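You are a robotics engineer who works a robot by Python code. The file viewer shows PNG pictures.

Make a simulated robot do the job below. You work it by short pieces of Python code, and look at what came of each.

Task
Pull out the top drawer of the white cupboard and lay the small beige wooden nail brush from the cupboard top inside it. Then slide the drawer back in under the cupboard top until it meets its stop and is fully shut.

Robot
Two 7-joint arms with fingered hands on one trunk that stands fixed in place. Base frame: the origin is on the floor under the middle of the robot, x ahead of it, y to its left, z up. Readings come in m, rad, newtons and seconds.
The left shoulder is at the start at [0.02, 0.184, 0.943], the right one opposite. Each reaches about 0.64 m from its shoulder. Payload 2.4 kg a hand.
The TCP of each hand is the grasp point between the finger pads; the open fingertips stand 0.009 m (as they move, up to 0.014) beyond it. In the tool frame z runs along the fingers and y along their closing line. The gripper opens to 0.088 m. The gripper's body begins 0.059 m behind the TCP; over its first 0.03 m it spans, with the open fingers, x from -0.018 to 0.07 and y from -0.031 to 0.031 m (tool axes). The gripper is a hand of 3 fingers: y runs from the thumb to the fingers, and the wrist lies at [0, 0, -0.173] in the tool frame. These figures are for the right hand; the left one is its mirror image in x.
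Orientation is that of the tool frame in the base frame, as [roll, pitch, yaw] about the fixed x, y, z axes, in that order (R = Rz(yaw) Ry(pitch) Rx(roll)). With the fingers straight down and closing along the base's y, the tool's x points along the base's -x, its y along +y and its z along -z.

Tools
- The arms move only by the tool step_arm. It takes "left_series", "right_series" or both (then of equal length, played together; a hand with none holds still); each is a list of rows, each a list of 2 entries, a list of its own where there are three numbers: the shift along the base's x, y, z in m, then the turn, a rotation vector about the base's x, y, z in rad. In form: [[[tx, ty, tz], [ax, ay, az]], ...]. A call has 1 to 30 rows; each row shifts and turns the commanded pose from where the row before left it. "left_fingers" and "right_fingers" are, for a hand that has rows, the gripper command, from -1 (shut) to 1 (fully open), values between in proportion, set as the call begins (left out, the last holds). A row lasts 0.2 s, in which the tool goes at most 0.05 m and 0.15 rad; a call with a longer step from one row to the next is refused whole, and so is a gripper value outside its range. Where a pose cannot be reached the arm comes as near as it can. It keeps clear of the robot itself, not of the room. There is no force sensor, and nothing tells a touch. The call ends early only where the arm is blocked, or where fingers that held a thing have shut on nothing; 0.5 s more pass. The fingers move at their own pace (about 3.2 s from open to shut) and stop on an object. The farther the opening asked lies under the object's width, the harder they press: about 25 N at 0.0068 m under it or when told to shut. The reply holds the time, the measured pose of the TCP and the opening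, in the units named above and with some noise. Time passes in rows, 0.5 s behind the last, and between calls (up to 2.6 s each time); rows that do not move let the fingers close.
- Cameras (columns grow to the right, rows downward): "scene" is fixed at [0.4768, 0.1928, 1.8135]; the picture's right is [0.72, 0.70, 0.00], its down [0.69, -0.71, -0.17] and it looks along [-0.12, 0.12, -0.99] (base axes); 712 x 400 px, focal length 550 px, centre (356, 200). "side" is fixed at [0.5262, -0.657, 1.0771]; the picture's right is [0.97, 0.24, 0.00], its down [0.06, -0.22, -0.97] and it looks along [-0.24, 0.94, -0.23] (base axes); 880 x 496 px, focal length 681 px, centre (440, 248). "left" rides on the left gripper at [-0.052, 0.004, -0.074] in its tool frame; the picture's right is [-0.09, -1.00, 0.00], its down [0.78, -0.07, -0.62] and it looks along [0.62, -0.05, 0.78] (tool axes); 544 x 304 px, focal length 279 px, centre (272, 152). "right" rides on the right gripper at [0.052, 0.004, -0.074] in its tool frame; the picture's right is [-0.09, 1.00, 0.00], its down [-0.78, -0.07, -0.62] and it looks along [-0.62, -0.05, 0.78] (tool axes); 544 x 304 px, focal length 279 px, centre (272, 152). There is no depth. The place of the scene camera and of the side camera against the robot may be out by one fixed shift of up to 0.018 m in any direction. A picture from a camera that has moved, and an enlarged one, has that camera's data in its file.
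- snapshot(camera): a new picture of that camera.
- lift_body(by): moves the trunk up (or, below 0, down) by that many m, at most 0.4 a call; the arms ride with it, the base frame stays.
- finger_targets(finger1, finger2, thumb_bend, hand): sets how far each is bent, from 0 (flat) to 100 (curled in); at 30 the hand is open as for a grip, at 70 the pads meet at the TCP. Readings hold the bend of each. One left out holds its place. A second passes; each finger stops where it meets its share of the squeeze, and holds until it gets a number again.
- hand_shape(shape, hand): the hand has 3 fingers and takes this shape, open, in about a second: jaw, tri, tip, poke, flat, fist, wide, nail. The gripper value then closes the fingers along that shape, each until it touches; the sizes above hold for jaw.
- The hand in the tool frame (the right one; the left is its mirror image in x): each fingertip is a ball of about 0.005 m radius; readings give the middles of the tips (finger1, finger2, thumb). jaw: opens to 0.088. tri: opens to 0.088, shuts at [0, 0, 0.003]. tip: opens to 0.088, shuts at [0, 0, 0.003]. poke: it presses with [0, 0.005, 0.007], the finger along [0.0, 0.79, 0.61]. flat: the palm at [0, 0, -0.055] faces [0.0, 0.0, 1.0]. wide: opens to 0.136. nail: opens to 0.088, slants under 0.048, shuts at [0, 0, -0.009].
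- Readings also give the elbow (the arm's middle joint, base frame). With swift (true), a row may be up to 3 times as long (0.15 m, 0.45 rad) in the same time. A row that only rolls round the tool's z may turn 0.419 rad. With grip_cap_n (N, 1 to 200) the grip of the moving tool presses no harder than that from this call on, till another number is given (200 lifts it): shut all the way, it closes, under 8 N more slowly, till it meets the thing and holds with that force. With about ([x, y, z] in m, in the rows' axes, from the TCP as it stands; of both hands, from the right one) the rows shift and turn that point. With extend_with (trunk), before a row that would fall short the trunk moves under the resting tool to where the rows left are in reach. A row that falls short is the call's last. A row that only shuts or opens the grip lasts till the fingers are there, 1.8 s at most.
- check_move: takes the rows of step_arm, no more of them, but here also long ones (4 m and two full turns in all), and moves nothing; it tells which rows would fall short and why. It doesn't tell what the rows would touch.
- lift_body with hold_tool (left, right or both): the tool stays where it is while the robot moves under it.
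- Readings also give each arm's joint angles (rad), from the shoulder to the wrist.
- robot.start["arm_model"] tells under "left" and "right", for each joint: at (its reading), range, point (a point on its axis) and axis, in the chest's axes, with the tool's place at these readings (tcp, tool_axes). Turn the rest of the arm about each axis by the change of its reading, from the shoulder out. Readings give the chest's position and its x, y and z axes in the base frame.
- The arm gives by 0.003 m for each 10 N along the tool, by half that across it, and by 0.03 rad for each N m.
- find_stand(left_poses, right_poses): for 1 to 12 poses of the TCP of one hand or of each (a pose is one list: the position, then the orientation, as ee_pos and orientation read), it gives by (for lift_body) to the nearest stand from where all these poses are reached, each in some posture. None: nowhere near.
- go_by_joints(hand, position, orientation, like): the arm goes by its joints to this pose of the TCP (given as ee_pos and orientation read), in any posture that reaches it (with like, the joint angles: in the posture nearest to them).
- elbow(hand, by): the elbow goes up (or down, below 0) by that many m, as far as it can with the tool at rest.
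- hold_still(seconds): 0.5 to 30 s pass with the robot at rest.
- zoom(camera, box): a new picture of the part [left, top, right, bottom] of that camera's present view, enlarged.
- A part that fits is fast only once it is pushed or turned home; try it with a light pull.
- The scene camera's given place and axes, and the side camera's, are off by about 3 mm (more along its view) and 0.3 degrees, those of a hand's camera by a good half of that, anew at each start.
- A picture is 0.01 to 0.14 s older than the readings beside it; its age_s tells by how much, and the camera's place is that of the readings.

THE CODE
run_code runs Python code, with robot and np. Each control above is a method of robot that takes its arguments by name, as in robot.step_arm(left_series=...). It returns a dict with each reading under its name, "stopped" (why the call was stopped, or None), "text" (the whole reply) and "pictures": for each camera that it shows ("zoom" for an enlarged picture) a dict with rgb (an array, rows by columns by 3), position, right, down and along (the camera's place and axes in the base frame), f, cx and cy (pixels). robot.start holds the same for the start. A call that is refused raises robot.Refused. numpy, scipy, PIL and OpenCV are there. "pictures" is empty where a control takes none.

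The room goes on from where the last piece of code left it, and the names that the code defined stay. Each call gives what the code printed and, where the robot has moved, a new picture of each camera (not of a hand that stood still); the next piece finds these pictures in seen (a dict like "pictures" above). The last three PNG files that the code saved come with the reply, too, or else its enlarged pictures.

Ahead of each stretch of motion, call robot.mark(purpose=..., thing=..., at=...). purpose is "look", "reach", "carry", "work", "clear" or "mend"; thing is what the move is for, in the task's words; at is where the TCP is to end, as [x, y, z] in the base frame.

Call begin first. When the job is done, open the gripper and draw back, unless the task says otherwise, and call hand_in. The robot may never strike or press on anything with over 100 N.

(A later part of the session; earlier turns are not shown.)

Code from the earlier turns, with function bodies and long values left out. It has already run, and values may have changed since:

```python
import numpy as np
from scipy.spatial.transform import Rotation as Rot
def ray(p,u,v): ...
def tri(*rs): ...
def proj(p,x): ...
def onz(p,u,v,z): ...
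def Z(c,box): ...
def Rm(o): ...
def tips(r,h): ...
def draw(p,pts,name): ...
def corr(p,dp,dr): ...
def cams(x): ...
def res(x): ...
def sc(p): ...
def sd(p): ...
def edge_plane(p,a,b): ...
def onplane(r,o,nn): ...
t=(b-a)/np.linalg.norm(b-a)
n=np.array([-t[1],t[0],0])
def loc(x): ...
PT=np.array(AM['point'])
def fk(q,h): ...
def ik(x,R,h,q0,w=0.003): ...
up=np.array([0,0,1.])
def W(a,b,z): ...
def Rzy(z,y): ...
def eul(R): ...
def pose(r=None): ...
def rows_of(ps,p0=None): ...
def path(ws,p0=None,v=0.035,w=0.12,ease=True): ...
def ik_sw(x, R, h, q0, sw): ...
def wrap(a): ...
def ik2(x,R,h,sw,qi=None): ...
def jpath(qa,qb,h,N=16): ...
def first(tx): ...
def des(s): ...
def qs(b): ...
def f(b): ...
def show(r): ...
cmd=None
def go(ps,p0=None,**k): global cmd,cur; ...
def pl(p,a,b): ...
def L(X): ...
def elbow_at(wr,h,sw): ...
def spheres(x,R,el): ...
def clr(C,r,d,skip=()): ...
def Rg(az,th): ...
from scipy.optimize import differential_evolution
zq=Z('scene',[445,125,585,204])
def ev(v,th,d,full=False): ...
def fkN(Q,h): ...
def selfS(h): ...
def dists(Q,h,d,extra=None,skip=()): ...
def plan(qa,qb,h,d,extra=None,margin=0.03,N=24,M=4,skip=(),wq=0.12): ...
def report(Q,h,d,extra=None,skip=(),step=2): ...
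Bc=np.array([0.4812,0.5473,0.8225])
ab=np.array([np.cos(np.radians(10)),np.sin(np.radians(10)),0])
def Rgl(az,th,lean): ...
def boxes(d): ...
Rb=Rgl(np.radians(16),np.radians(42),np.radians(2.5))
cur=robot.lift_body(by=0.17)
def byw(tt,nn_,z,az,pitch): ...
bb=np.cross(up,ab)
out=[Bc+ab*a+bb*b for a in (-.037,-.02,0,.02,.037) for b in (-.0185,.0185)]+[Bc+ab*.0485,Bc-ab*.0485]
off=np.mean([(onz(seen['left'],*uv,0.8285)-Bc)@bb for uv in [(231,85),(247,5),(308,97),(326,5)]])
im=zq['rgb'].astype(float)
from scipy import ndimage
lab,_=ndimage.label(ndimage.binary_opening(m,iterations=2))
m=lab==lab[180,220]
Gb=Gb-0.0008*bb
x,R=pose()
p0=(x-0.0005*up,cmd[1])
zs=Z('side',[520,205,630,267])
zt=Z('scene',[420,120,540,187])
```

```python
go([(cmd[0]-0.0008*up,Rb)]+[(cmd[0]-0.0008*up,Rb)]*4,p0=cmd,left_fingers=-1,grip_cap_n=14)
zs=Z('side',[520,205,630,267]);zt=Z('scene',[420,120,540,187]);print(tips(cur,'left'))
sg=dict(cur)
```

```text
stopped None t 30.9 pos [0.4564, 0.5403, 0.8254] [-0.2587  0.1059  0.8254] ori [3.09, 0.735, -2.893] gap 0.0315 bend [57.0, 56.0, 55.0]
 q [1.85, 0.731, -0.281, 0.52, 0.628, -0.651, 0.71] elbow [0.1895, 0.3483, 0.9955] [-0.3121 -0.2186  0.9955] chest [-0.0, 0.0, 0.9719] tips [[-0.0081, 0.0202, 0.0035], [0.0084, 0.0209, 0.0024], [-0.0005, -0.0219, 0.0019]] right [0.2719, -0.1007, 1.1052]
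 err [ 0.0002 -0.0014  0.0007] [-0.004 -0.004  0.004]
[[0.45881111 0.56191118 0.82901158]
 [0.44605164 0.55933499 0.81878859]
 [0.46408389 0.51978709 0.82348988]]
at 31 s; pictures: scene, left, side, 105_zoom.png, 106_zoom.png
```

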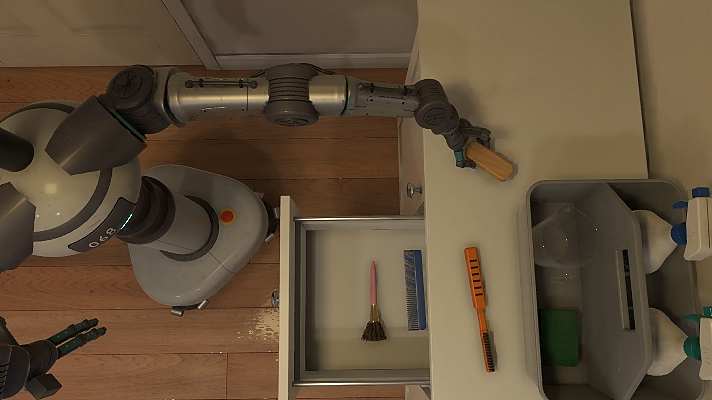

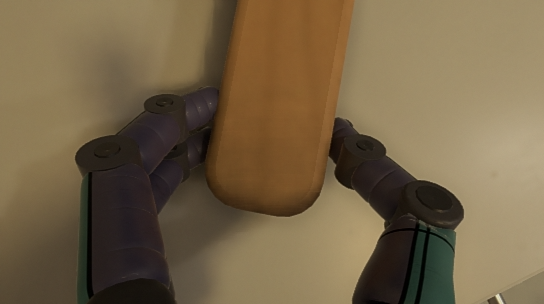

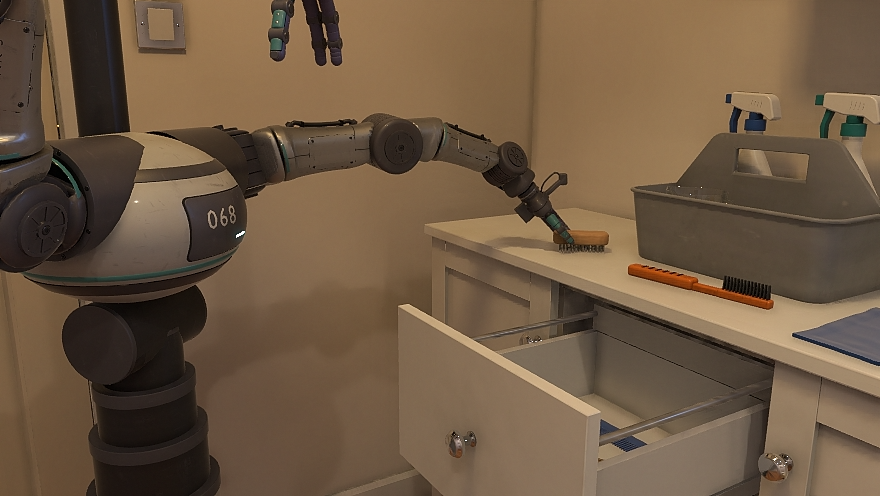

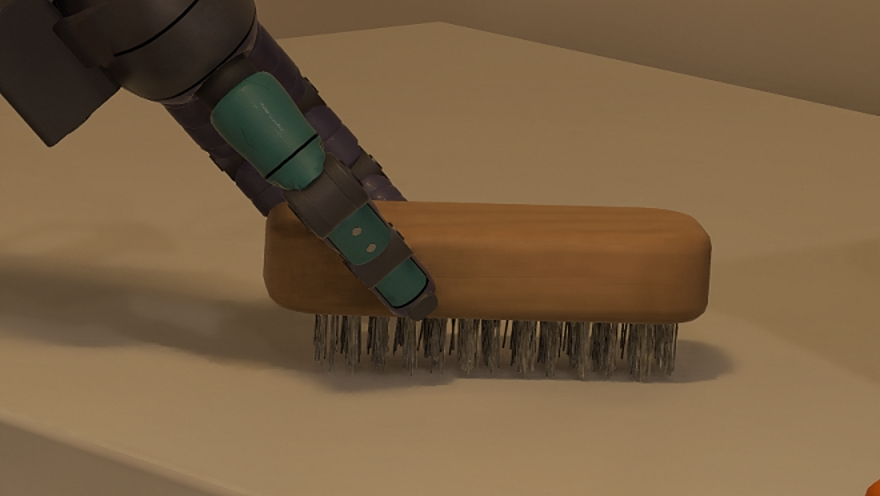

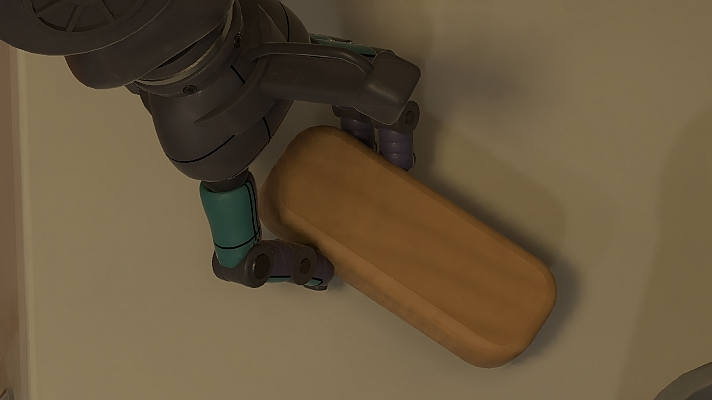

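```python
xg,Rgr=pose()
HS=np.array([[0,0,-.173,.047],[0,0,-.135,.036],[0,0,-.105,.026],[0,0,-.078,.031],[-.057,.004,-.079,.017],[-.04,.004,-.097,.008],[.034,0,-.079,.02],[.034,0,-.097,.02],
 [0,.036,-.032,.016],[0,-.036,-.032,.013],[0,.032,-.01,.014],[0,-.032,-.01,.011],[.008,.028,.004,.007],[-.008,.028,.004,.007],[0,-.028,.004,.007]])
BS=np.array([np.r_[Rgr.T@(Bc+ab*a+bb*b-0.006*up-xg),0.014] for a in(-.036,0,.036) for b in (-.006,.006)])
BR=np.array([Rgr.T@(Bc+ab*a+bb*b-0.0222*up-xg) for a in(-.039,.039) for b in (-.013,.013)])
SOLID=False
def Rpl(yaw,dp): return Rot.from_rotvec(up*yaw).as_matrix()@Rot.from_rotvec(bb*dp).as_matrix()@Rb
def spheres2(x,R,el,h):
    wr=x-0.173*R[:,2];sh=PT[1]+[0,0,h];f=(el-wr)/np.linalg.norm(el-wr);o=(el-sh);o=o-f*(o@f);o/=np.linalg.norm(o)+1e-9
    H=np.vstack([HS,BS]);e2=el+0.024*o
    C=np.vstack([x+H[:,:3]@R.T,[wr+(e2-wr)*s for s in np.linspace(.15,.85,10)],el]);r=np.r_[H[:,3],[.035]*7,.04,.04,.04,.062];return C,r
def ev(v,dp,full=False):
    x=W(v[0],v[1],0.602);R=Rpl(v[2],dp);wr=x-0.173*R[:,2];m=1
    for sw in (-0.25,0.25):
        el,D=elbow_at(wr,v[3],sw);C,r=spheres2(x,R,el,v[3]);r=r.copy();r[8:21]-=0.006
        o=clr(C,r,0.283,skip=('floor','caddy','knob','knobL','doorR'));m=min(m,min(a for a,_ in o.values())-5*max(0,D-.45))
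    return (o,loc(wr),loc(el),D) if full else -m
for dp in (0,0.05,0.1):
    s=differential_evolution(ev,[(-.1,.1),(-.22,-.1),(-2.0,-.6),(.8,1.0)],args=(dp,),seed=1,maxiter=70,popsize=12,polish=False)
    print(dp,round(-s.fun,3),s.x.round(3),ev(s.x,dp,True))
    print([ (hh,round(-ev(np.r_[s.x[:3],hh],dp),3)) for hh in (0.82,0.85,0.88,0.91,0.94,0.97)])
```

```text
0 0.022 [ 0.029 -0.172 -1.382  0.907] ({'panel': (0.0345, 19), 'infront': (0.0225, 19), 'sideL': (0.0223, 0), 'sideR': (0.0557, 20), 'top': (0.1091, 0), 'doorL': (0.14, 0), 'pink': (0.0468, 10), 'pink2': (0.0223, 10), 'comb': (0.1155, 8)}, array([-0.0831, -0.1409,  0.7304]), array([-0.1909, -0.2499,  0.8914]), np.float64(0.4289355789566065))
[(0.82, 0.016), (0.85, 0.019), (0.88, 0.022), (0.91, 0.022), (0.94, 0.021), (0.97, np.float64(-0.029))]
0.05 0.024 [ 0.023 -0.171 -1.38   0.896] ({'panel': (0.0356, 19), 'infront': (0.0236, 19), 'sideL': (0.0238, 0), 'sideR': (0.0614, 20), 'top': (0.1099, 0), 'doorL': (0.1423, 0), 'pink': (0.0466, 10), 'pink2': (0.0236, 10), 'comb': (0.1158, 8)}, array([-0.0824, -0.1432,  0.736 ]), array([-0.1916, -0.2489,  0.8983]), np.float64(0.4209766775208193))
[(0.82, 0.018), (0.85, 0.022), (0.88, 0.024), (0.91, 0.024), (0.94, 0.024), (0.97, np.float64(-0.003))]
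0.1 0.025 [ 0.017 -0.17  -1.384  0.882] ({'panel': (0.0371, 9), 'infront': (0.0251, 9), 'sideL': (0.0253, 0), 'sideR': (0.0681, 20), 'top': (0.1094, 0), 'doorL': (0.1431, 0), 'pink': (0.0454, 10), 'pink2': (0.0251, 10), 'comb': (0.1152, 8)}, array([-0.0821, -0.1439,  0.7412]), array([-0.1933, -0.2489,  0.9026]), np.float64(0.41393222729738394))
[(0.82, 0.02), (0.85, 0.024), (0.88, 0.025), (0.91, 0.025), (0.94, 0.025), (0.97, np.float64(0.016))]
at 31 s; pictures: none, as the robot has not moved
```

```python
Rp=Rpl(-1.38,0.01);Xp=W(0.026,-0.171,0.6005)
Lb=cmd[0]+0.04*up-0.012*n
h=cur['chest position'][2]
qa,e=ik(Lb,Rb,h,np.array(cur['left_joint angles']));print(e)
q1_,q2_,e=ik2(Xp+0.125*up,Rp,h,0.0);print(q1_,q2_,e)
Q=plan(qa,q1_,h,0.283,extra=BS,margin=0.045,M=5);wsC=report(Q,h,0.283,BS)
psC=path(wsC[1:-1]+[(Xp+0.125*up,Rp)],p0=(Lb,Rb),v=0.03,w=0.1)
psL=[(cmd[0]+0.006*up,Rb),(cmd[0]+0.017*up-0.002*n,Rb),(cmd[0]+0.03*up-0.006*n,Rb),(Lb,Rb)]
tx=first(robot.check_move(left_series=rows_of(psL+psC,cmd))['text']);print(len(psC),tx)
if tx.startswith('every'):
    robot.mark(purpose='carry',thing='small beige wooden nail brush',at=Xp.tolist())
    go(psL,p0=cmd)
    zs=Z('side',[505,180,645,259])
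```

```text
8.187035180345746e-05
[ 1.86624944  0.14462744 -0.04327486  1.21966709  1.17441538 -0.7334329
 -0.64852265] [ 1.86624944  0.14462744 -0.04327486  1.21966709 -1.96717728  0.7334329
  2.49307   ] 2.924869020323273e-14
[ 2.12  0.68 -0.4   0.77  0.58 -0.61  0.69] [-0.26   0.095  0.865] caddy 0.017 19
[ 2.26  0.69 -0.43  0.92  0.58 -0.68  0.54] [-0.256  0.069  0.872] caddy 0.034 20
[ 2.34  0.68 -0.43  1.02  0.61 -0.72  0.4 ] [-0.237  0.046  0.875] top 0.048 20
[ 2.35  0.64 -0.4   1.09  0.67 -0.74  0.29] [-0.205  0.029  0.874] top 0.048 20
[ 2.34  0.58 -0.36  1.14  0.73 -0.76  0.19] [-0.17   0.01   0.872] top 0.046 20
[ 2.33  0.54 -0.33  1.2   0.78 -0.78  0.08] [-0.142 -0.012  0.87 ] top 0.045 20
[ 2.32  0.5  -0.3   1.25  0.83 -0.8  -0.03] [-0.117 -0.034  0.863] top 0.045 20
[ 2.27  0.45 -0.26  1.29  0.89 -0.8  -0.14] [-0.091 -0.055  0.846] top 0.045 12
[ 2.19  0.39 -0.2   1.29  0.95 -0.79 -0.25] [-0.064 -0.077  0.82 ] top 0.046 10
[ 2.1   0.33 -0.16  1.29  1.01 -0.78 -0.35] [-0.039 -0.099  0.794] top 0.057 8
[ 2.03  0.27 -0.12  1.28  1.07 -0.77 -0.45] [-0.017 -0.122  0.773] top 0.076 8
[ 1.95  0.21 -0.08  1.25  1.12 -0.76 -0.55] [ 0.004 -0.144  0.751] panel 0.055 9
[ 1.87  0.14 -0.04  1.22  1.17 -0.73 -0.65] [ 0.026 -0.171  0.726] infront 0.028 19
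18 every row is in reach
stopped None t 32.1 pos [0.4496, 0.5327, 0.8645] [-0.2581  0.0957  0.8645] ori [3.09, 0.735, -2.893] gap 0.0315 bend [57.0, 56.0, 55.0]
 q [2.121, 0.688, -0.389, 0.775, 0.567, -0.602, 0.696] elbow [0.1855, 0.3439, 1.0471] [-0.3118 -0.2245  1.0471] chest [-0.0, 0.0, 0.9719] tips [[-0.0081, 0.0202, 0.0035], [0.0084, 0.0209, 0.0024], [-0.0005, -0.0219, 0.0019]] right [0.2718, -0.1008, 1.1052]
 err [ 0.0019 -0.0005 -0.0002] [-0.004 -0.004  0.004]
at 32 s; pictures: scene, left, side, 110_zoom.png
```

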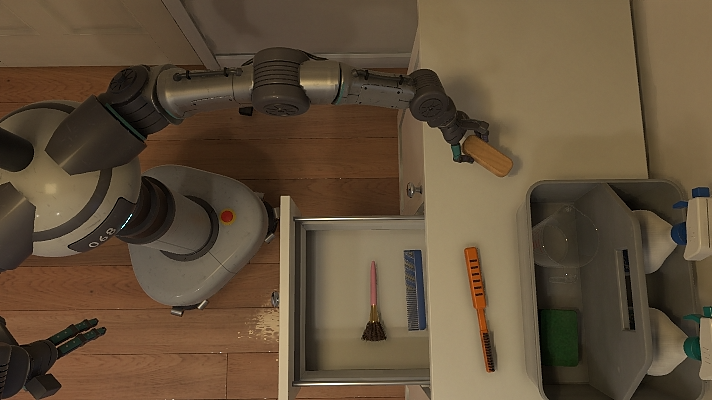

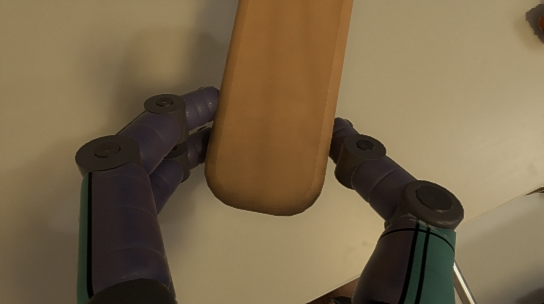

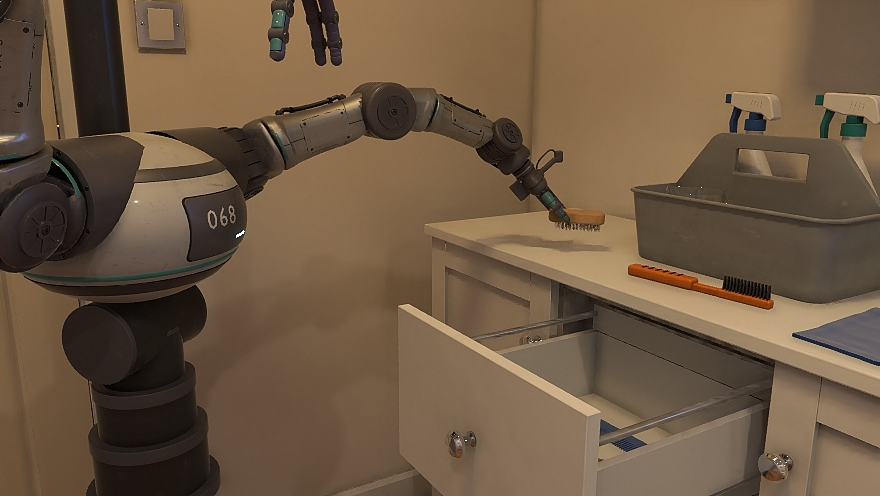

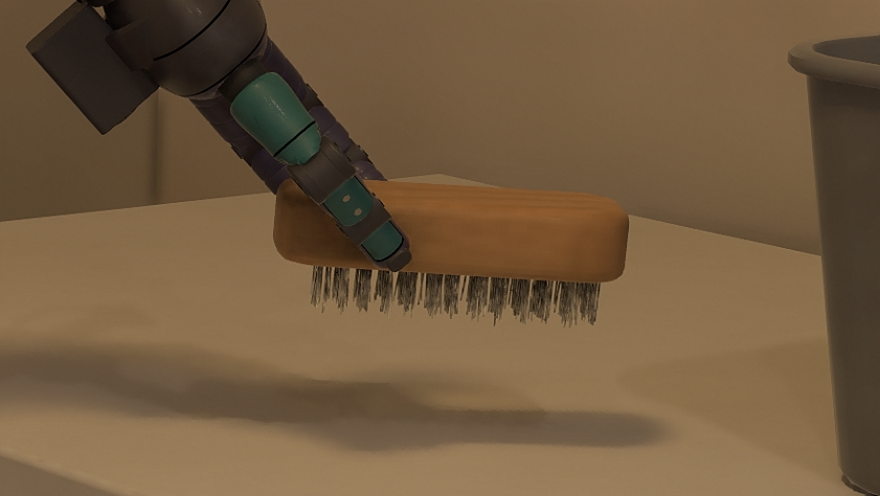

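```python
Rp=Rpl(-1.38,-0.03);Xp=W(0.029,-0.170,0.6005)
psC=path(wsC[1:-4]+[(Xp+0.125*up,Rp)],p0=cmd,v=0.03,w=0.1)
tx=first(robot.check_move(left_series=rows_of(psC+[(Xp+0.095*up,Rp)],cmd))['text']);print(len(psC),tx)
if tx.startswith('every'):
    go(psC,p0=cmd)
    x,R=pose();el=np.array(cur['left_elbow']);h=cur['chest position'][2]
    for dz in (0,0.05,0.1,0.125): print(dz,clr(*spheres2(x-dz*up,R,el-dz*up,h-dz),0.283))
    zt=Z('scene',[220,200,500,357])
```

```text
19 every row is in reach
stopped None t 36.4 pos [0.465, 0.1404, 0.7248] [ 0.0298 -0.1712  0.7248] ori [3.089, 0.763, 2.008] gap 0.0315 bend [57.0, 56.0, 55.0]
 q [1.778, 0.454, 0.464, 1.197, 0.442, -0.517, -0.302] elbow [0.2422, 0.2779, 0.9943] [-0.225  -0.2312  0.9943] chest [0.0001, -0.0001, 0.9719] tips [[-0.0081, 0.0202, 0.0035], [0.0084, 0.0209, 0.0024], [-0.0005, -0.0219, 0.0019]] right [0.2719, -0.1008, 1.1052]
 err [-0.0003 -0.0014 -0.0007] [-0.002  0.002  0.002]
0 {'panel': (0.0293, 19), 'infront': (0.0291, 19), 'sideL': (0.0858, 7), 'sideR': (0.0482, 20), 'floor': (0.1266, 15), 'top': (0.1087, 0), 'doorL': (0.1498, 0), 'doorR': (0.2018, 10), 'caddy': (0.2519, 0), 'knob': (0.0711, 14), 'knobL': (0.2021, 0), 'pink': (0.1299, 16), 'pink2': (0.1077, 16), 'comb': (0.1796, 12)}
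0.05 {'panel': (0.0293, 19), 'infront': (0.0173, 19), 'sideL': (0.0545, 0), 'sideR': (0.0482, 20), 'floor': (0.0766, 15), 'top': (0.1009, 0), 'doorL': (0.1381, 0), 'doorR': (0.2018, 10), 'caddy': (0.2519, 0), 'knob': (0.0523, 11), 'knobL': (0.1702, 0), 'pink': (0.0876, 12), 'pink2': (0.0635, 12), 'comb': (0.146, 10)}
0.1 {'panel': (0.0293, 19), 'infront': (0.0173, 19), 'sideL': (0.0247, 0), 'sideR': (0.0482, 20), 'floor': (0.0266, 15), 'top': (0.1029, 0), 'doorL': (0.137, 0), 'doorR': (0.2018, 10), 'caddy': (0.2561, 0), 'knob': (0.0505, 9), 'knobL': (0.1461, 0), 'pink': (0.0521, 10), 'pink2': (0.0263, 10), 'comb': (0.1181, 8)}
0.125 {'panel': (0.0293, 19), 'infront': (0.0173, 19), 'sideL': (0.0163, 22), 'sideR': (0.0482, 20), 'floor': (0.0016, 15), 'top': (0.1089, 0), 'doorL': (0.137, 0), 'doorR': (0.2018, 10), 'caddy': (0.2612, 0), 'knob': (0.0534, 9), 'knobL': (0.138, 0), 'pink': (0.0382, 8), 'pink2': (0.015, 10), 'comb': (0.1075, 8)}
at 36 s; pictures: scene, left, side, 114_zoom.png
```

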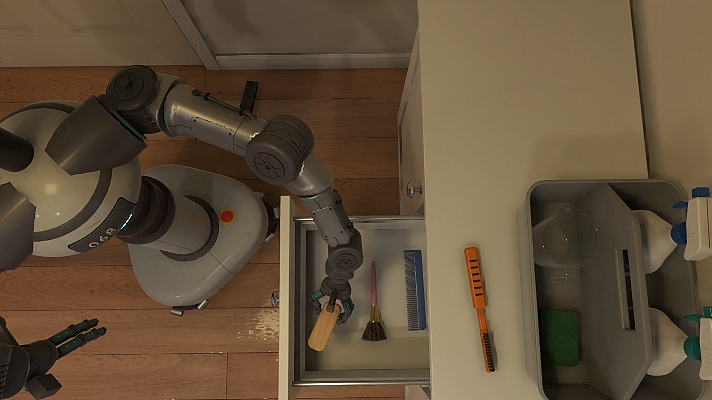

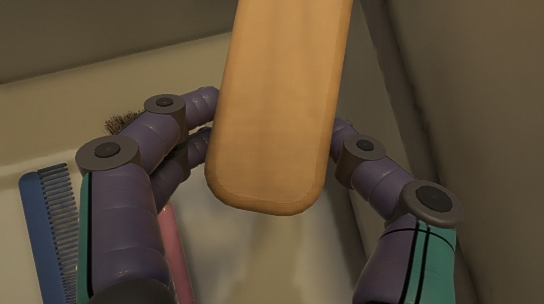

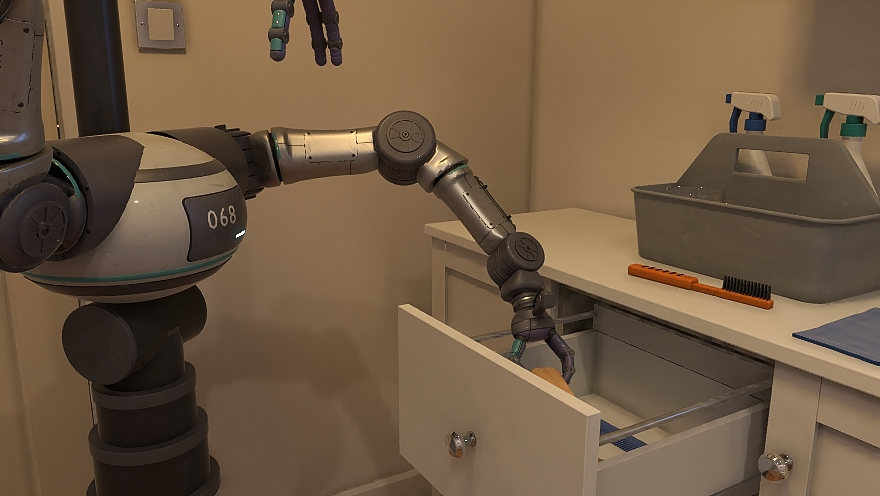

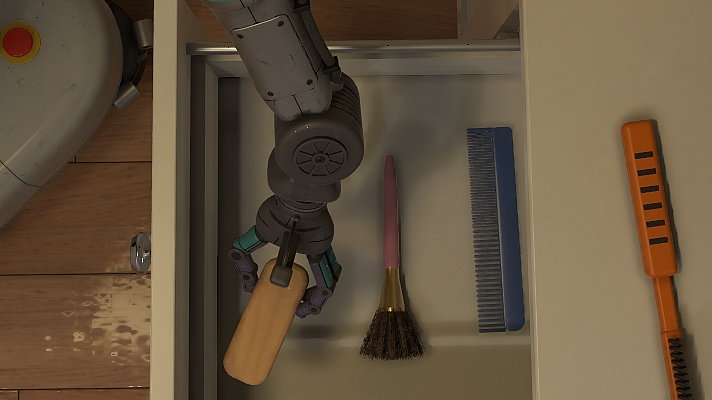

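```python
robot.mark(purpose='carry',thing='small beige wooden nail brush',at=Xp.tolist())
cur=robot.lift_body(by=-0.108);show(cur)
x,R=pose();print([loc(x+R@b) for b in BR])
zt=Z('scene',[270,270,430,360]);zs=Z('side',[420,250,640,374])
```

```text
stopped None t 38.2 pos [0.4653, 0.1405, 0.6182] [ 0.03   -0.171   0.6182] ori [3.089, 0.763, 2.008] gap 0.0315 bend [57.0, 56.0, 55.0]
 q [1.778, 0.449, 0.457, 1.196, 0.45, -0.518, -0.305] elbow [0.2404, 0.2778, 0.887] [-0.2262 -0.2325  0.887 ] chest [-0.0, -0.0007, 0.8642] tips [[-0.0081, 0.0202, 0.0035], [0.0073, 0.0206, 0.0039], [-0.0005, -0.0219, 0.0019]] right [0.2718, -0.1019, 0.9978]
[array([ 0.0142, -0.1752,  0.5927]), array([ 0.0248, -0.1515,  0.5928]), array([ 0.0853, -0.2072,  0.5949]), array([ 0.0959, -0.1835,  0.595 ])]
at 38 s; pictures: scene, right, left, side, 117_zoom.png, 118_zoom.png
```

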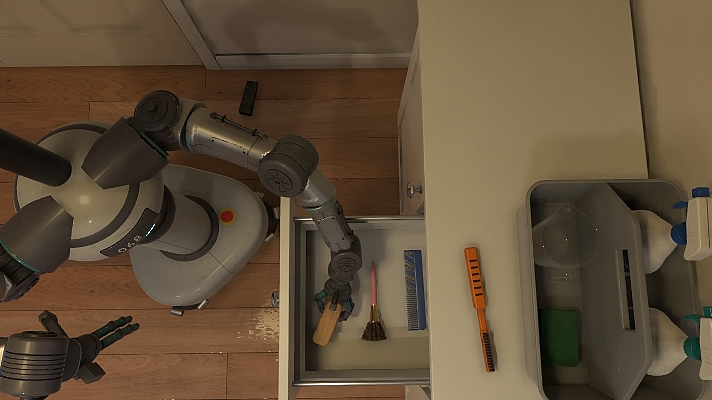

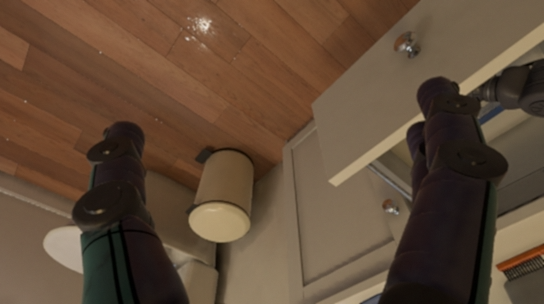

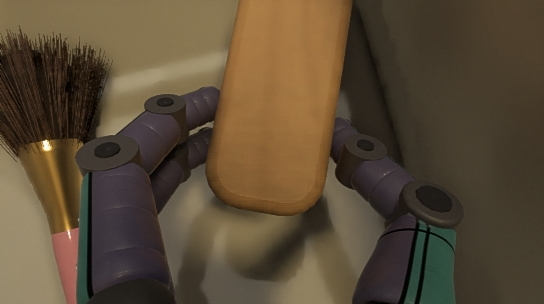

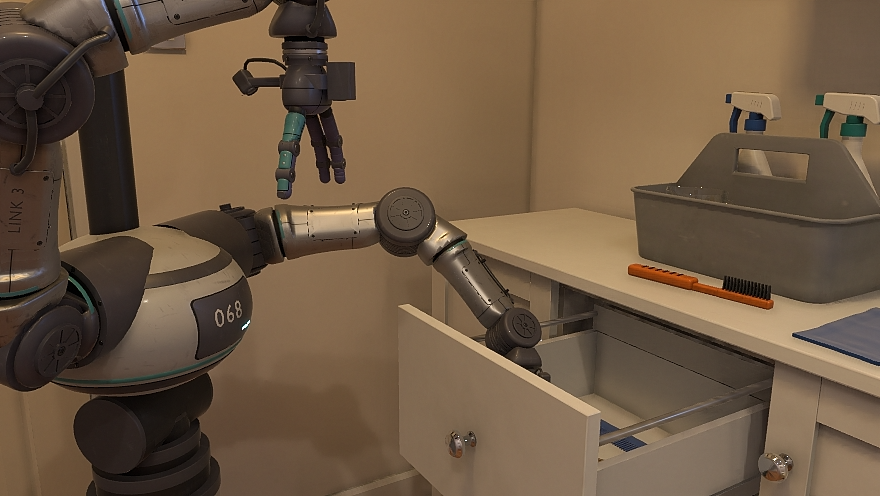

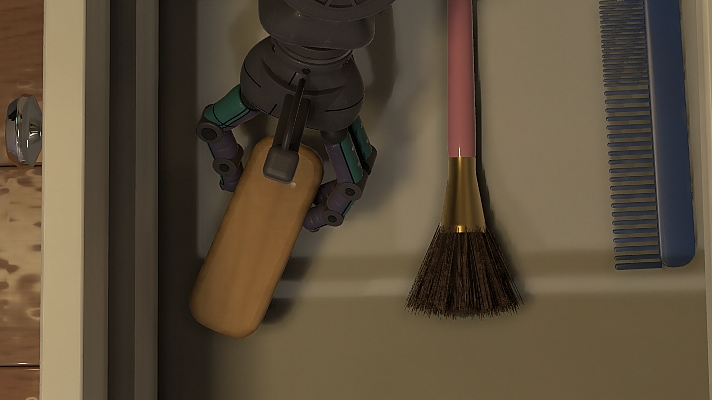

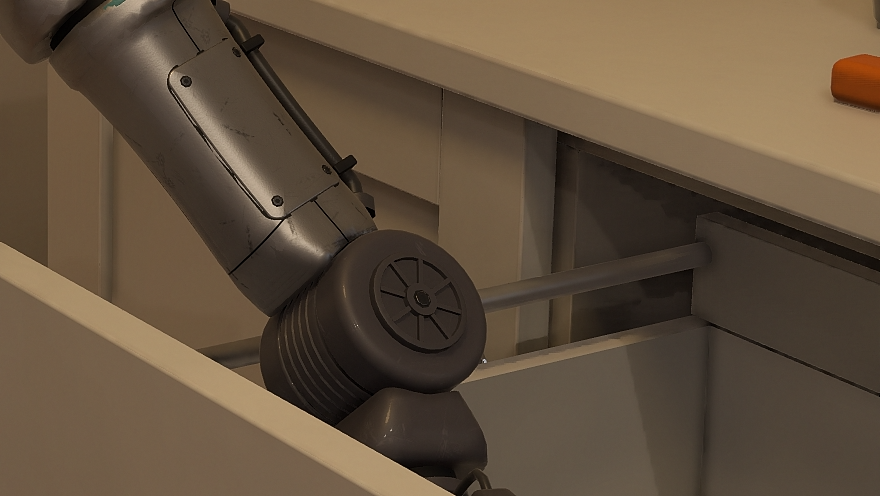

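```python
x,R=pose();p0=(np.array([x[0],x[1],0.6177]),Rp);Xp=p0[0]-0.0178*up
before=seen['left']['rgb'].copy()
go(path([(Xp,Rp)],p0=p0,v=0.006),p0=p0)
zt=Z('left',[150,130,400,270])
```

```text
stopped None t 39.5 pos [0.4651, 0.1405, 0.5993] [ 0.0298 -0.1711  0.5993] ori [3.089, 0.763, 2.008] gap 0.0315 bend [57.0, 56.0, 55.0]
 q [1.705, 0.443, 0.487, 1.14, 0.456, -0.52, -0.335] elbow [0.24, 0.2765, 0.8716] [-0.2256 -0.2337  0.8716] chest [-0.0001, -0.0006, 0.8641] tips [[-0.0081, 0.0202, 0.0035], [0.0073, 0.0206, 0.0039], [-0.0005, -0.0219, 0.0019]] right [0.2718, -0.102, 0.9975]
 err [-0.0002  0.     -0.0006] [-0.002  0.002  0.002]
at 40 s; pictures: scene, left, side, 121_zoom.png
```

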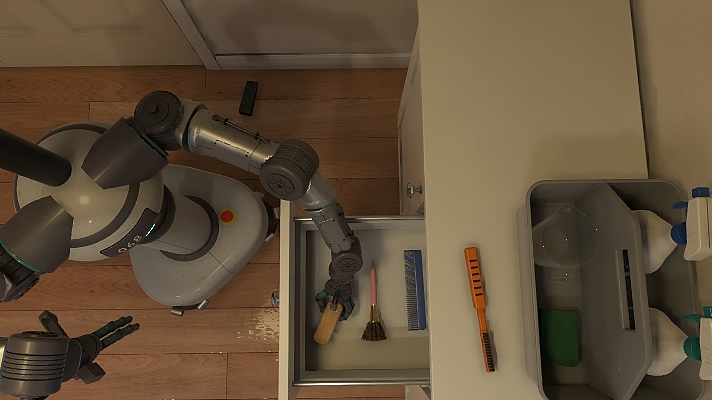

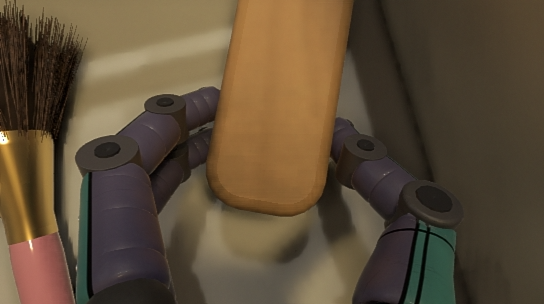

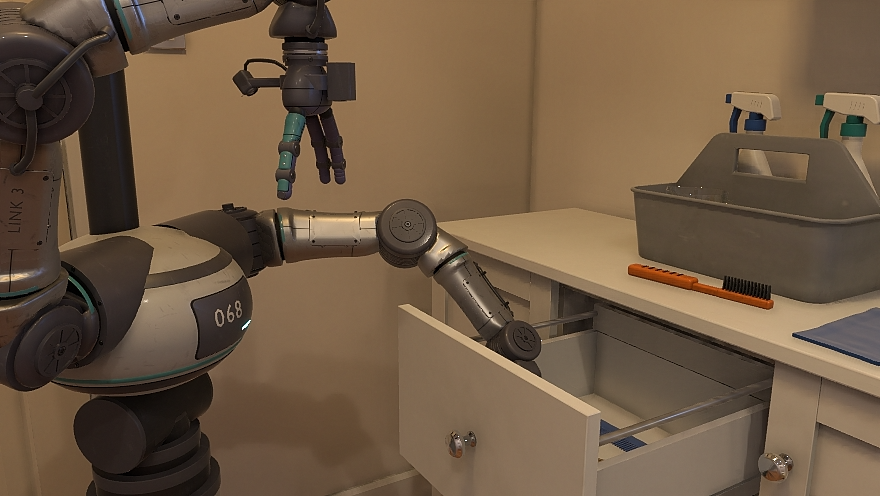

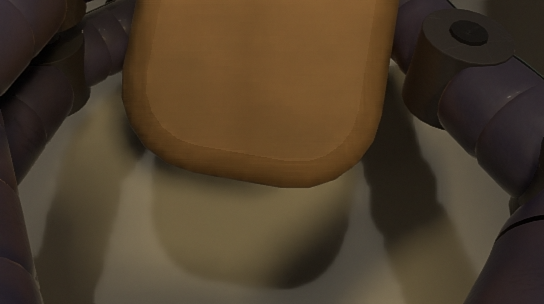

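```python
robot.mark(purpose='clear',thing='small beige wooden nail brush',at=Xp.tolist())
go([cmd]*3,p0=cmd,left_fingers=0.25)
zt=Z('scene',[270,270,430,360])
```

```text
stopped None t 41.5 pos [0.4649, 0.1406, 0.5992] [ 0.0296 -0.1712  0.5992] ori [3.089, 0.763, 2.008] gap 0.0534 bend [45.0, 46.0, 46.0]
 q [1.705, 0.445, 0.487, 1.14, 0.456, -0.52, -0.337] elbow [0.24, 0.2765, 0.8716] [-0.2256 -0.2337  0.8716] chest [-0.0001, -0.0007, 0.8641] tips [[-0.0086, 0.0314, 0.0036], [0.0079, 0.0327, 0.0031], [-0.0003, -0.0326, 0.0019]] right [0.2718, -0.102, 0.9975]
 err [-0.0004  0.0001 -0.0007] [-0.002  0.002  0.002]
at 42 s; pictures: scene, left, side, 124_zoom.png
```

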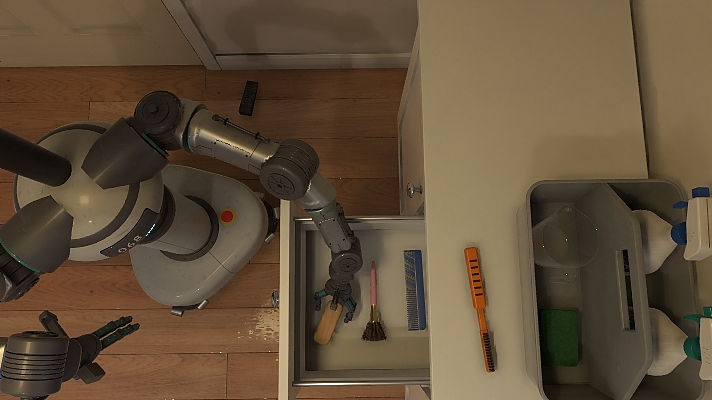

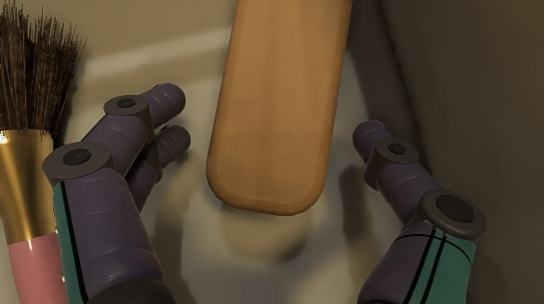

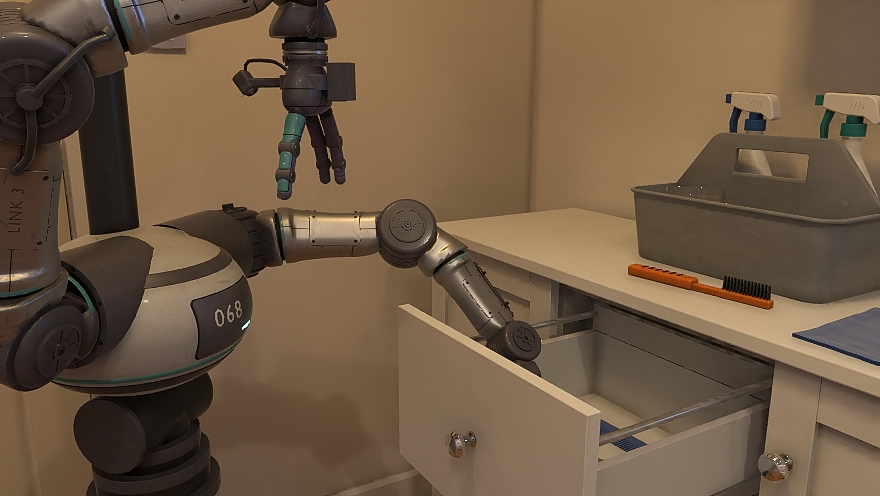

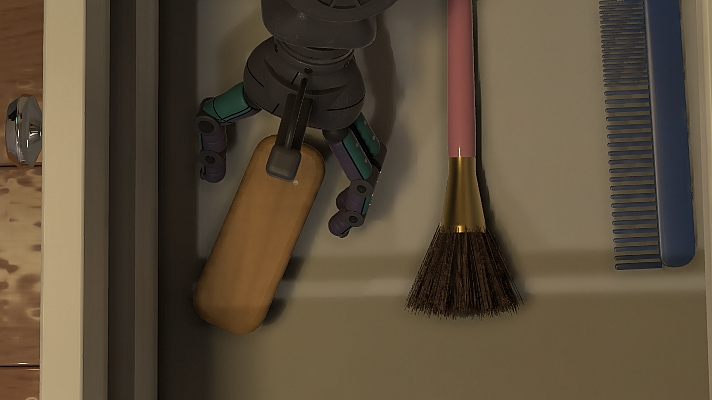

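```python
def selfS(h):
    return np.array([[.272,-.052,h+.133,.014],[.272,-.06,h+.17,.02],[.272,-.15,h+.133,.01],[.272,-.102,h+.21,.032],[.31,-.102,h+.21,.022],[.216,-.1,h+.21,.018],[.272,-.102,h+.26,.035],[.272,-.102,h+.305,.047],[.18,-.13,h+.27,.04],[0,0,h,.14]])
h=cur['chest position'][2]
U=cmd[0]+0.055*up-0.004*t+0.004*n
qa,e=ik(U,Rp,h,np.array(cur['left_joint angles']));print(qa.round(2),e)
res_={}
for az,pitch,tt in ((35,35,0.0),(35,35,-0.04)):
    Ru=Rg(np.radians(az),np.radians(90-pitch));Xu=W(tt,-0.295,0.735)
    Rv=Rg(np.radians(10),np.radians(48));Xv=W(tt,-0.245,0.825)
    qv1,qv2,_=ik2(Xv,Rv,h,0.5);qu1,qu2,_=ik2(Xu,Ru,h,0.5);print(qv1.round(2),qv2.round(2),qu1.round(2),qu2.round(2))
    ws=[(W(0.015,-0.175,0.76),Rg(np.radians(-35),np.radians(45))),(W(0.008+tt*.4,-0.205,0.812),Rg(np.radians(-12),np.radians(48))),(W(tt*.7,-0.255,0.822),Rg(np.radians(10),np.radians(51))),(W(tt,-0.297,0.79),Rg(np.radians(26),np.radians(54))),(Xu,Ru)]
    p=path(ws,p0=(U,Rp),v=0.03,w=0.13);res_[tt]=(p,Xu,Ru)
    for x,R in p:
        el,D=elbow_at(x-0.173*R[:,2],h,0.5);o=clr(*spheres(x,R,el),0.283);k=min(o,key=lambda k:o[k][0]);print(loc(x).round(3),k,o[k],el.round(2),round(D,3))
    print(len(p),first(robot.check_move(left_series=rows_of([(U,Rp)]+p+[(Xu+d*n,Ru) for d in (0.05,0.1,0.15,0.2,0.25,0.29,0.315)],cmd))['text']))
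```

```text
[ 1.92  0.46  0.4   1.27  0.43 -0.55 -0.24] 2.327047939299552e-05
[ 2.66  0.26  0.66  2.1  -1.76 -0.85 -2.8 ] [2.66 0.26 0.66 2.1  1.38 0.85 0.34] [ 2.28 -0.14  0.79  2.   -1.75 -1.35 -2.11] [ 2.28 -0.14  0.79  2.    1.39  1.35  1.03]
[ 0.025 -0.167  0.666] infront (0.0216, 9) [0.23 0.28 0.93] 0.394
[ 0.024 -0.167  0.687] infront (0.0227, 11) [0.22 0.28 0.95] 0.381
[ 0.021 -0.169  0.716] panel (0.0256, 9) [0.21 0.28 0.98] 0.362
[ 0.018 -0.172  0.742] panel (0.0201, 9) [0.19 0.28 1.  ] 0.346
[ 0.014 -0.176  0.764] panel (0.0164, 9) [0.18 0.28 1.02] 0.331
[ 0.012 -0.183  0.785] panel (0.0205, 11) [0.17 0.27 1.03] 0.315
[ 0.01  -0.194  0.802] panel (0.0263, 11) [0.15 0.27 1.05] 0.301
[ 0.008 -0.206  0.812] panel (0.0301, 14) [0.15 0.26 1.05] 0.288
[ 0.005 -0.22   0.817] panel (0.0318, 14) [0.14 0.25 1.06] 0.276
[ 0.002 -0.238  0.821] panel (0.0351, 14) [0.15 0.24 1.06] 0.267
[-0.    -0.256  0.822] panel (0.0303, 12) [0.15 0.22 1.06] 0.264
[-0.    -0.28   0.812] panel (0.0212, 12) [0.16 0.2  1.06] 0.264
[-0.    -0.297  0.793] panel (0.0204, 13) [0.18 0.17 1.04] 0.271
[ 0.    -0.297  0.769] panel (0.0129, 13) [0.19 0.15 1.03] 0.281
[-0.    -0.296  0.747] panel (0.0135, 13) [0.2  0.14 1.01] 0.289
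[-0.    -0.295  0.735] panel (0.0134, 13) [0.21 0.13 1.  ] 0.294
16 every row is in reach
[ 2.79  0.34  0.58  2.28 -1.82 -0.82 -2.75] [2.79 0.34 0.58 2.28 1.32 0.82 0.39] [ 2.34 -0.07  0.79  2.21 -1.79 -1.37 -1.98] [ 2.34 -0.07  0.79  2.21  1.35  1.37  1.16]
[ 0.026 -0.167  0.666] infront (0.0218, 9) [0.23 0.28 0.93] 0.395
[ 0.024 -0.167  0.687] infront (0.0231, 11) [0.22 0.28 0.95] 0.382
[ 0.022 -0.169  0.716] panel (0.0261, 9) [0.21 0.28 0.98] 0.363
[ 0.018 -0.172  0.742] panel (0.0203, 9) [0.19 0.28 1.  ] 0.346
[ 0.014 -0.176  0.764] panel (0.0163, 9) [0.18 0.28 1.02] 0.331
[ 0.008 -0.183  0.785] panel (0.0203, 11) [0.16 0.27 1.03] 0.312
[-0.    -0.194  0.802] panel (0.0262, 11) [0.15 0.27 1.05] 0.293
[-0.008 -0.206  0.812] panel (0.0301, 14) [0.14 0.27 1.06] 0.276
[-0.016 -0.22   0.817] panel (0.0318, 14) [0.13 0.26 1.06] 0.259
[-0.022 -0.238  0.821] panel (0.0351, 14) [0.13 0.25 1.07] 0.247
[-0.028 -0.256  0.822] panel (0.0303, 12) [0.13 0.24 1.07] 0.238
[-0.035 -0.28   0.812] panel (0.0212, 12) [0.15 0.22 1.07] 0.231
[-0.04  -0.297  0.793] panel (0.0204, 13) [0.17 0.19 1.06] 0.232
[-0.04  -0.297  0.769] panel (0.0129, 13) [0.18 0.17 1.04] 0.241
[-0.04  -0.296  0.747] panel (0.0135, 13) [0.2  0.16 1.02] 0.249
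[-0.04  -0.295  0.735] panel (0.0134, 13) [0.2  0.15 1.02] 0.254
16 every row is in reach
at 42 s; pictures: scene, side
```

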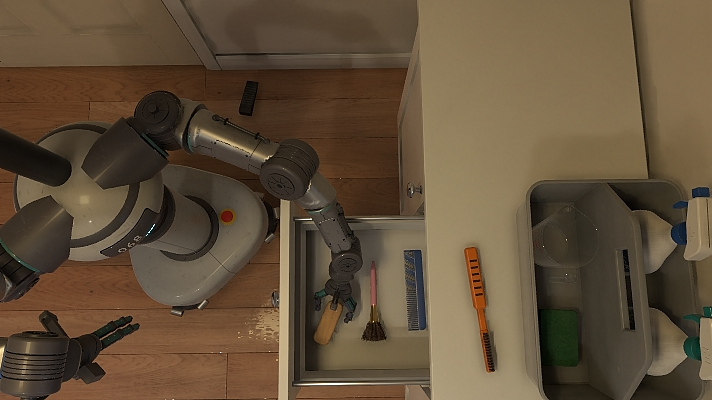

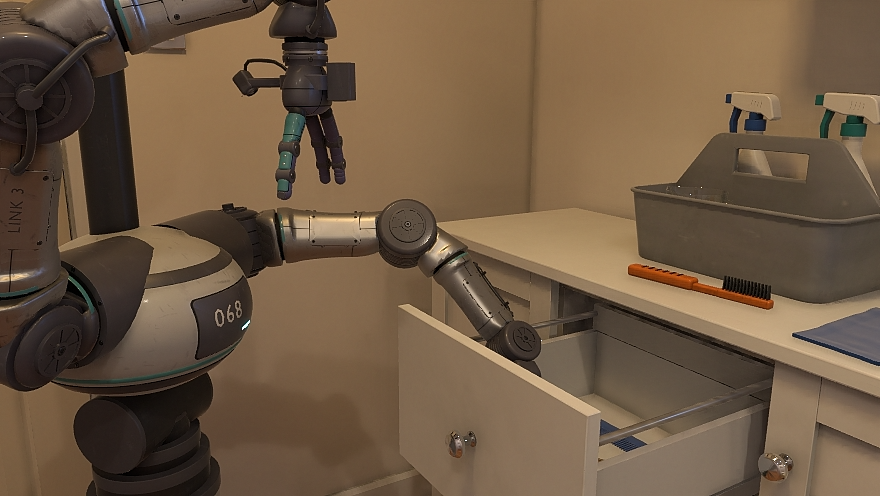

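```python
_,Xu,Ru=res_[0.0]
ws=[(W(0.015,-0.169,0.76),Rg(np.radians(-35),np.radians(45))),(W(0.008,-0.203,0.814),Rg(np.radians(-12),np.radians(48))),(W(0,-0.255,0.824),Rg(np.radians(10),np.radians(51))),(W(0,-0.297,0.792),Rg(np.radians(26),np.radians(54))),(Xu,Ru)]
p=path(ws,p0=(U,Rp),v=0.028,w=0.12)
pU=[(cmd[0]+(U-cmd[0])*s,Rp) for s in (0.2,0.55,1)]
tx=first(robot.check_move(left_series=rows_of(pU+p+[(Xu+d*n,Ru) for d in (0.05,0.1,0.15,0.2,0.25,0.29,0.315)],cmd))['text']);print(tx)
if tx.startswith('every'):
    robot.mark(purpose='clear',thing='small beige wooden nail brush',at=U.tolist())
    go(pU,p0=cmd)
    if not cur['stopped']:
        robot.mark(purpose='reach',thing='front of the top drawer',at=Xu.tolist())
        go(p,p0=cmd,left_fingers=-1)
        zt=Z('scene',[220,240,440,364]);zs=Z('side',[350,280,550,393])
```

```text
every row is in reach
stopped None t 42.5 pos [0.4663, 0.1464, 0.6545] [ 0.0265 -0.1661  0.6545] ori [3.089, 0.763, 2.009] gap 0.0534 bend [45.0, 46.0, 46.0]
 q [1.918, 0.463, 0.403, 1.272, 0.429, -0.548, -0.239] elbow [0.2345, 0.2821, 0.9169] [-0.2335 -0.2337  0.9169] chest [-0.0001, -0.0007, 0.8641] tips [[-0.0086, 0.0314, 0.0036], [0.0079, 0.0327, 0.0031], [-0.0003, -0.0326, 0.0019]] right [0.2718, -0.102, 0.9974]
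 err [ 0.001   0.0002 -0.0004] [-0.002  0.002  0.003]
stopped None t 46.6 pos [0.3551, 0.0742, 0.7343] [-0.0013 -0.2957  0.7343] ori [-3.141, 0.959, -2.531] gap 0.0 bend [73.0, 73.0, 72.0]
 q [2.405, -0.271, 0.691, 2.002, 1.496, 1.166, 1.061] elbow [0.1898, 0.1071, 1.0188] [-0.1415 -0.3891  1.0188] chest [-0.0002, -0.0007, 0.864] tips [[-0.0084, -0.0002, 0.0032], [0.0076, 0.0004, 0.0031], [-0.0001, -0.0038, 0.0015]] right [0.2717, -0.1021, 0.9975]
 err [-0.0014  0.0004 -0.0007] [-0.001  0.001 -0.001]
at 47 s; pictures: scene, left, side, 132_zoom.png, 133_zoom.png
```

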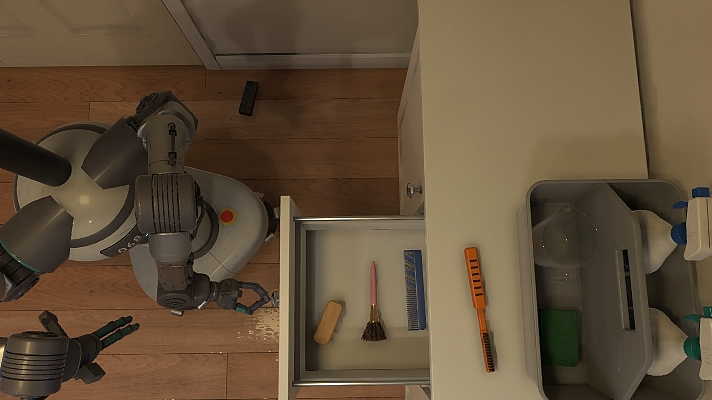

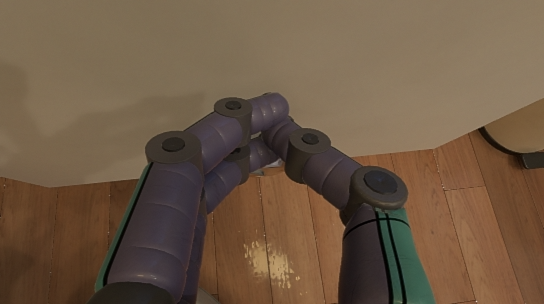

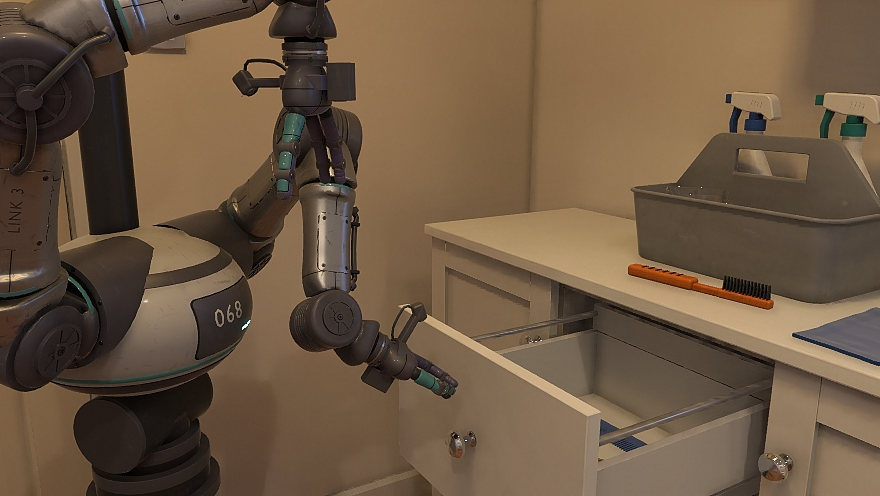

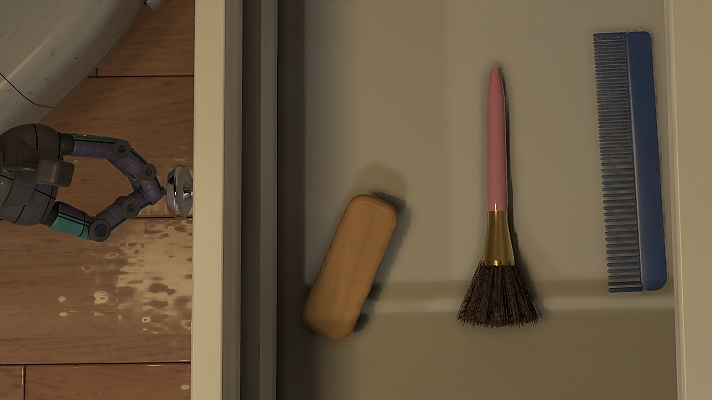

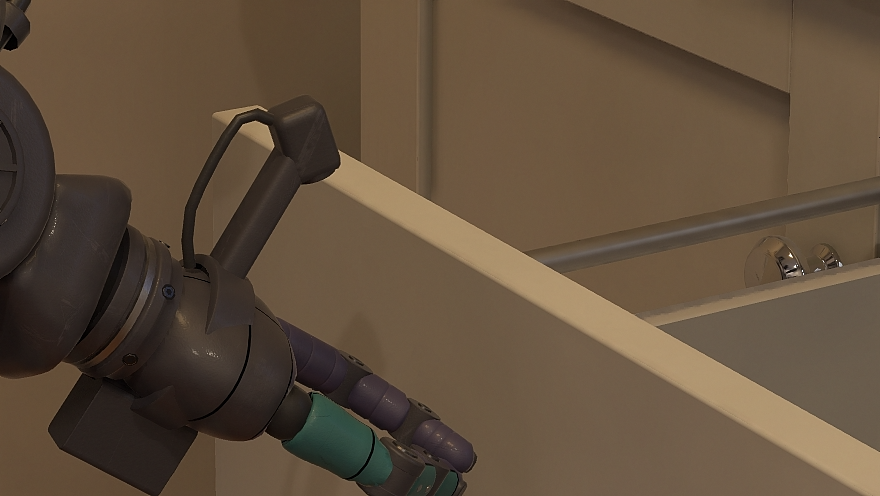

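```python
robot.mark(purpose='work',thing='slide the top drawer shut',at=W(0,0.01,0.735).tolist())
st_=np.array([.008,.008,.006,.008,.012,.016]+[.02]*10+[.016,.011,.006]);print(st_.sum())
go([(Xu+d*n,Ru) for d in np.cumsum(st_)],p0=cmd)
za2=Z('scene',[380,265,480,325]);zb2=Z('side',[580,360,690,425]);zs=Z('side',[500,250,840,442])
```

```text
0.29100000000000004
stopped None t 50.9 pos [0.5616, 0.2806, 0.7356] [-0.0008 -0.0037  0.7356] ori [3.139, 0.958, -2.532] gap 0.0 bend [75.0, 74.0, 69.0]
 q [1.958, 0.222, 0.354, 1.025, 1.396, 0.679, 0.152] elbow [0.244, 0.2281, 0.9314] [-0.1886 -0.2652  0.9314] chest [-0.0002, -0.0008, 0.8644] tips [[-0.0082, -0.0021, 0.0012], [0.0075, -0.0008, 0.0029], [-0.0001, -0.0041, 0.001]] right [0.2717, -0.1022, 0.9974]
 err [-0.0004  0.0007  0.0006] [0.    0.002 0.001]
at 51 s; pictures: scene, left, side, 136_zoom.png, 137_zoom.png, 138_zoom.png
```

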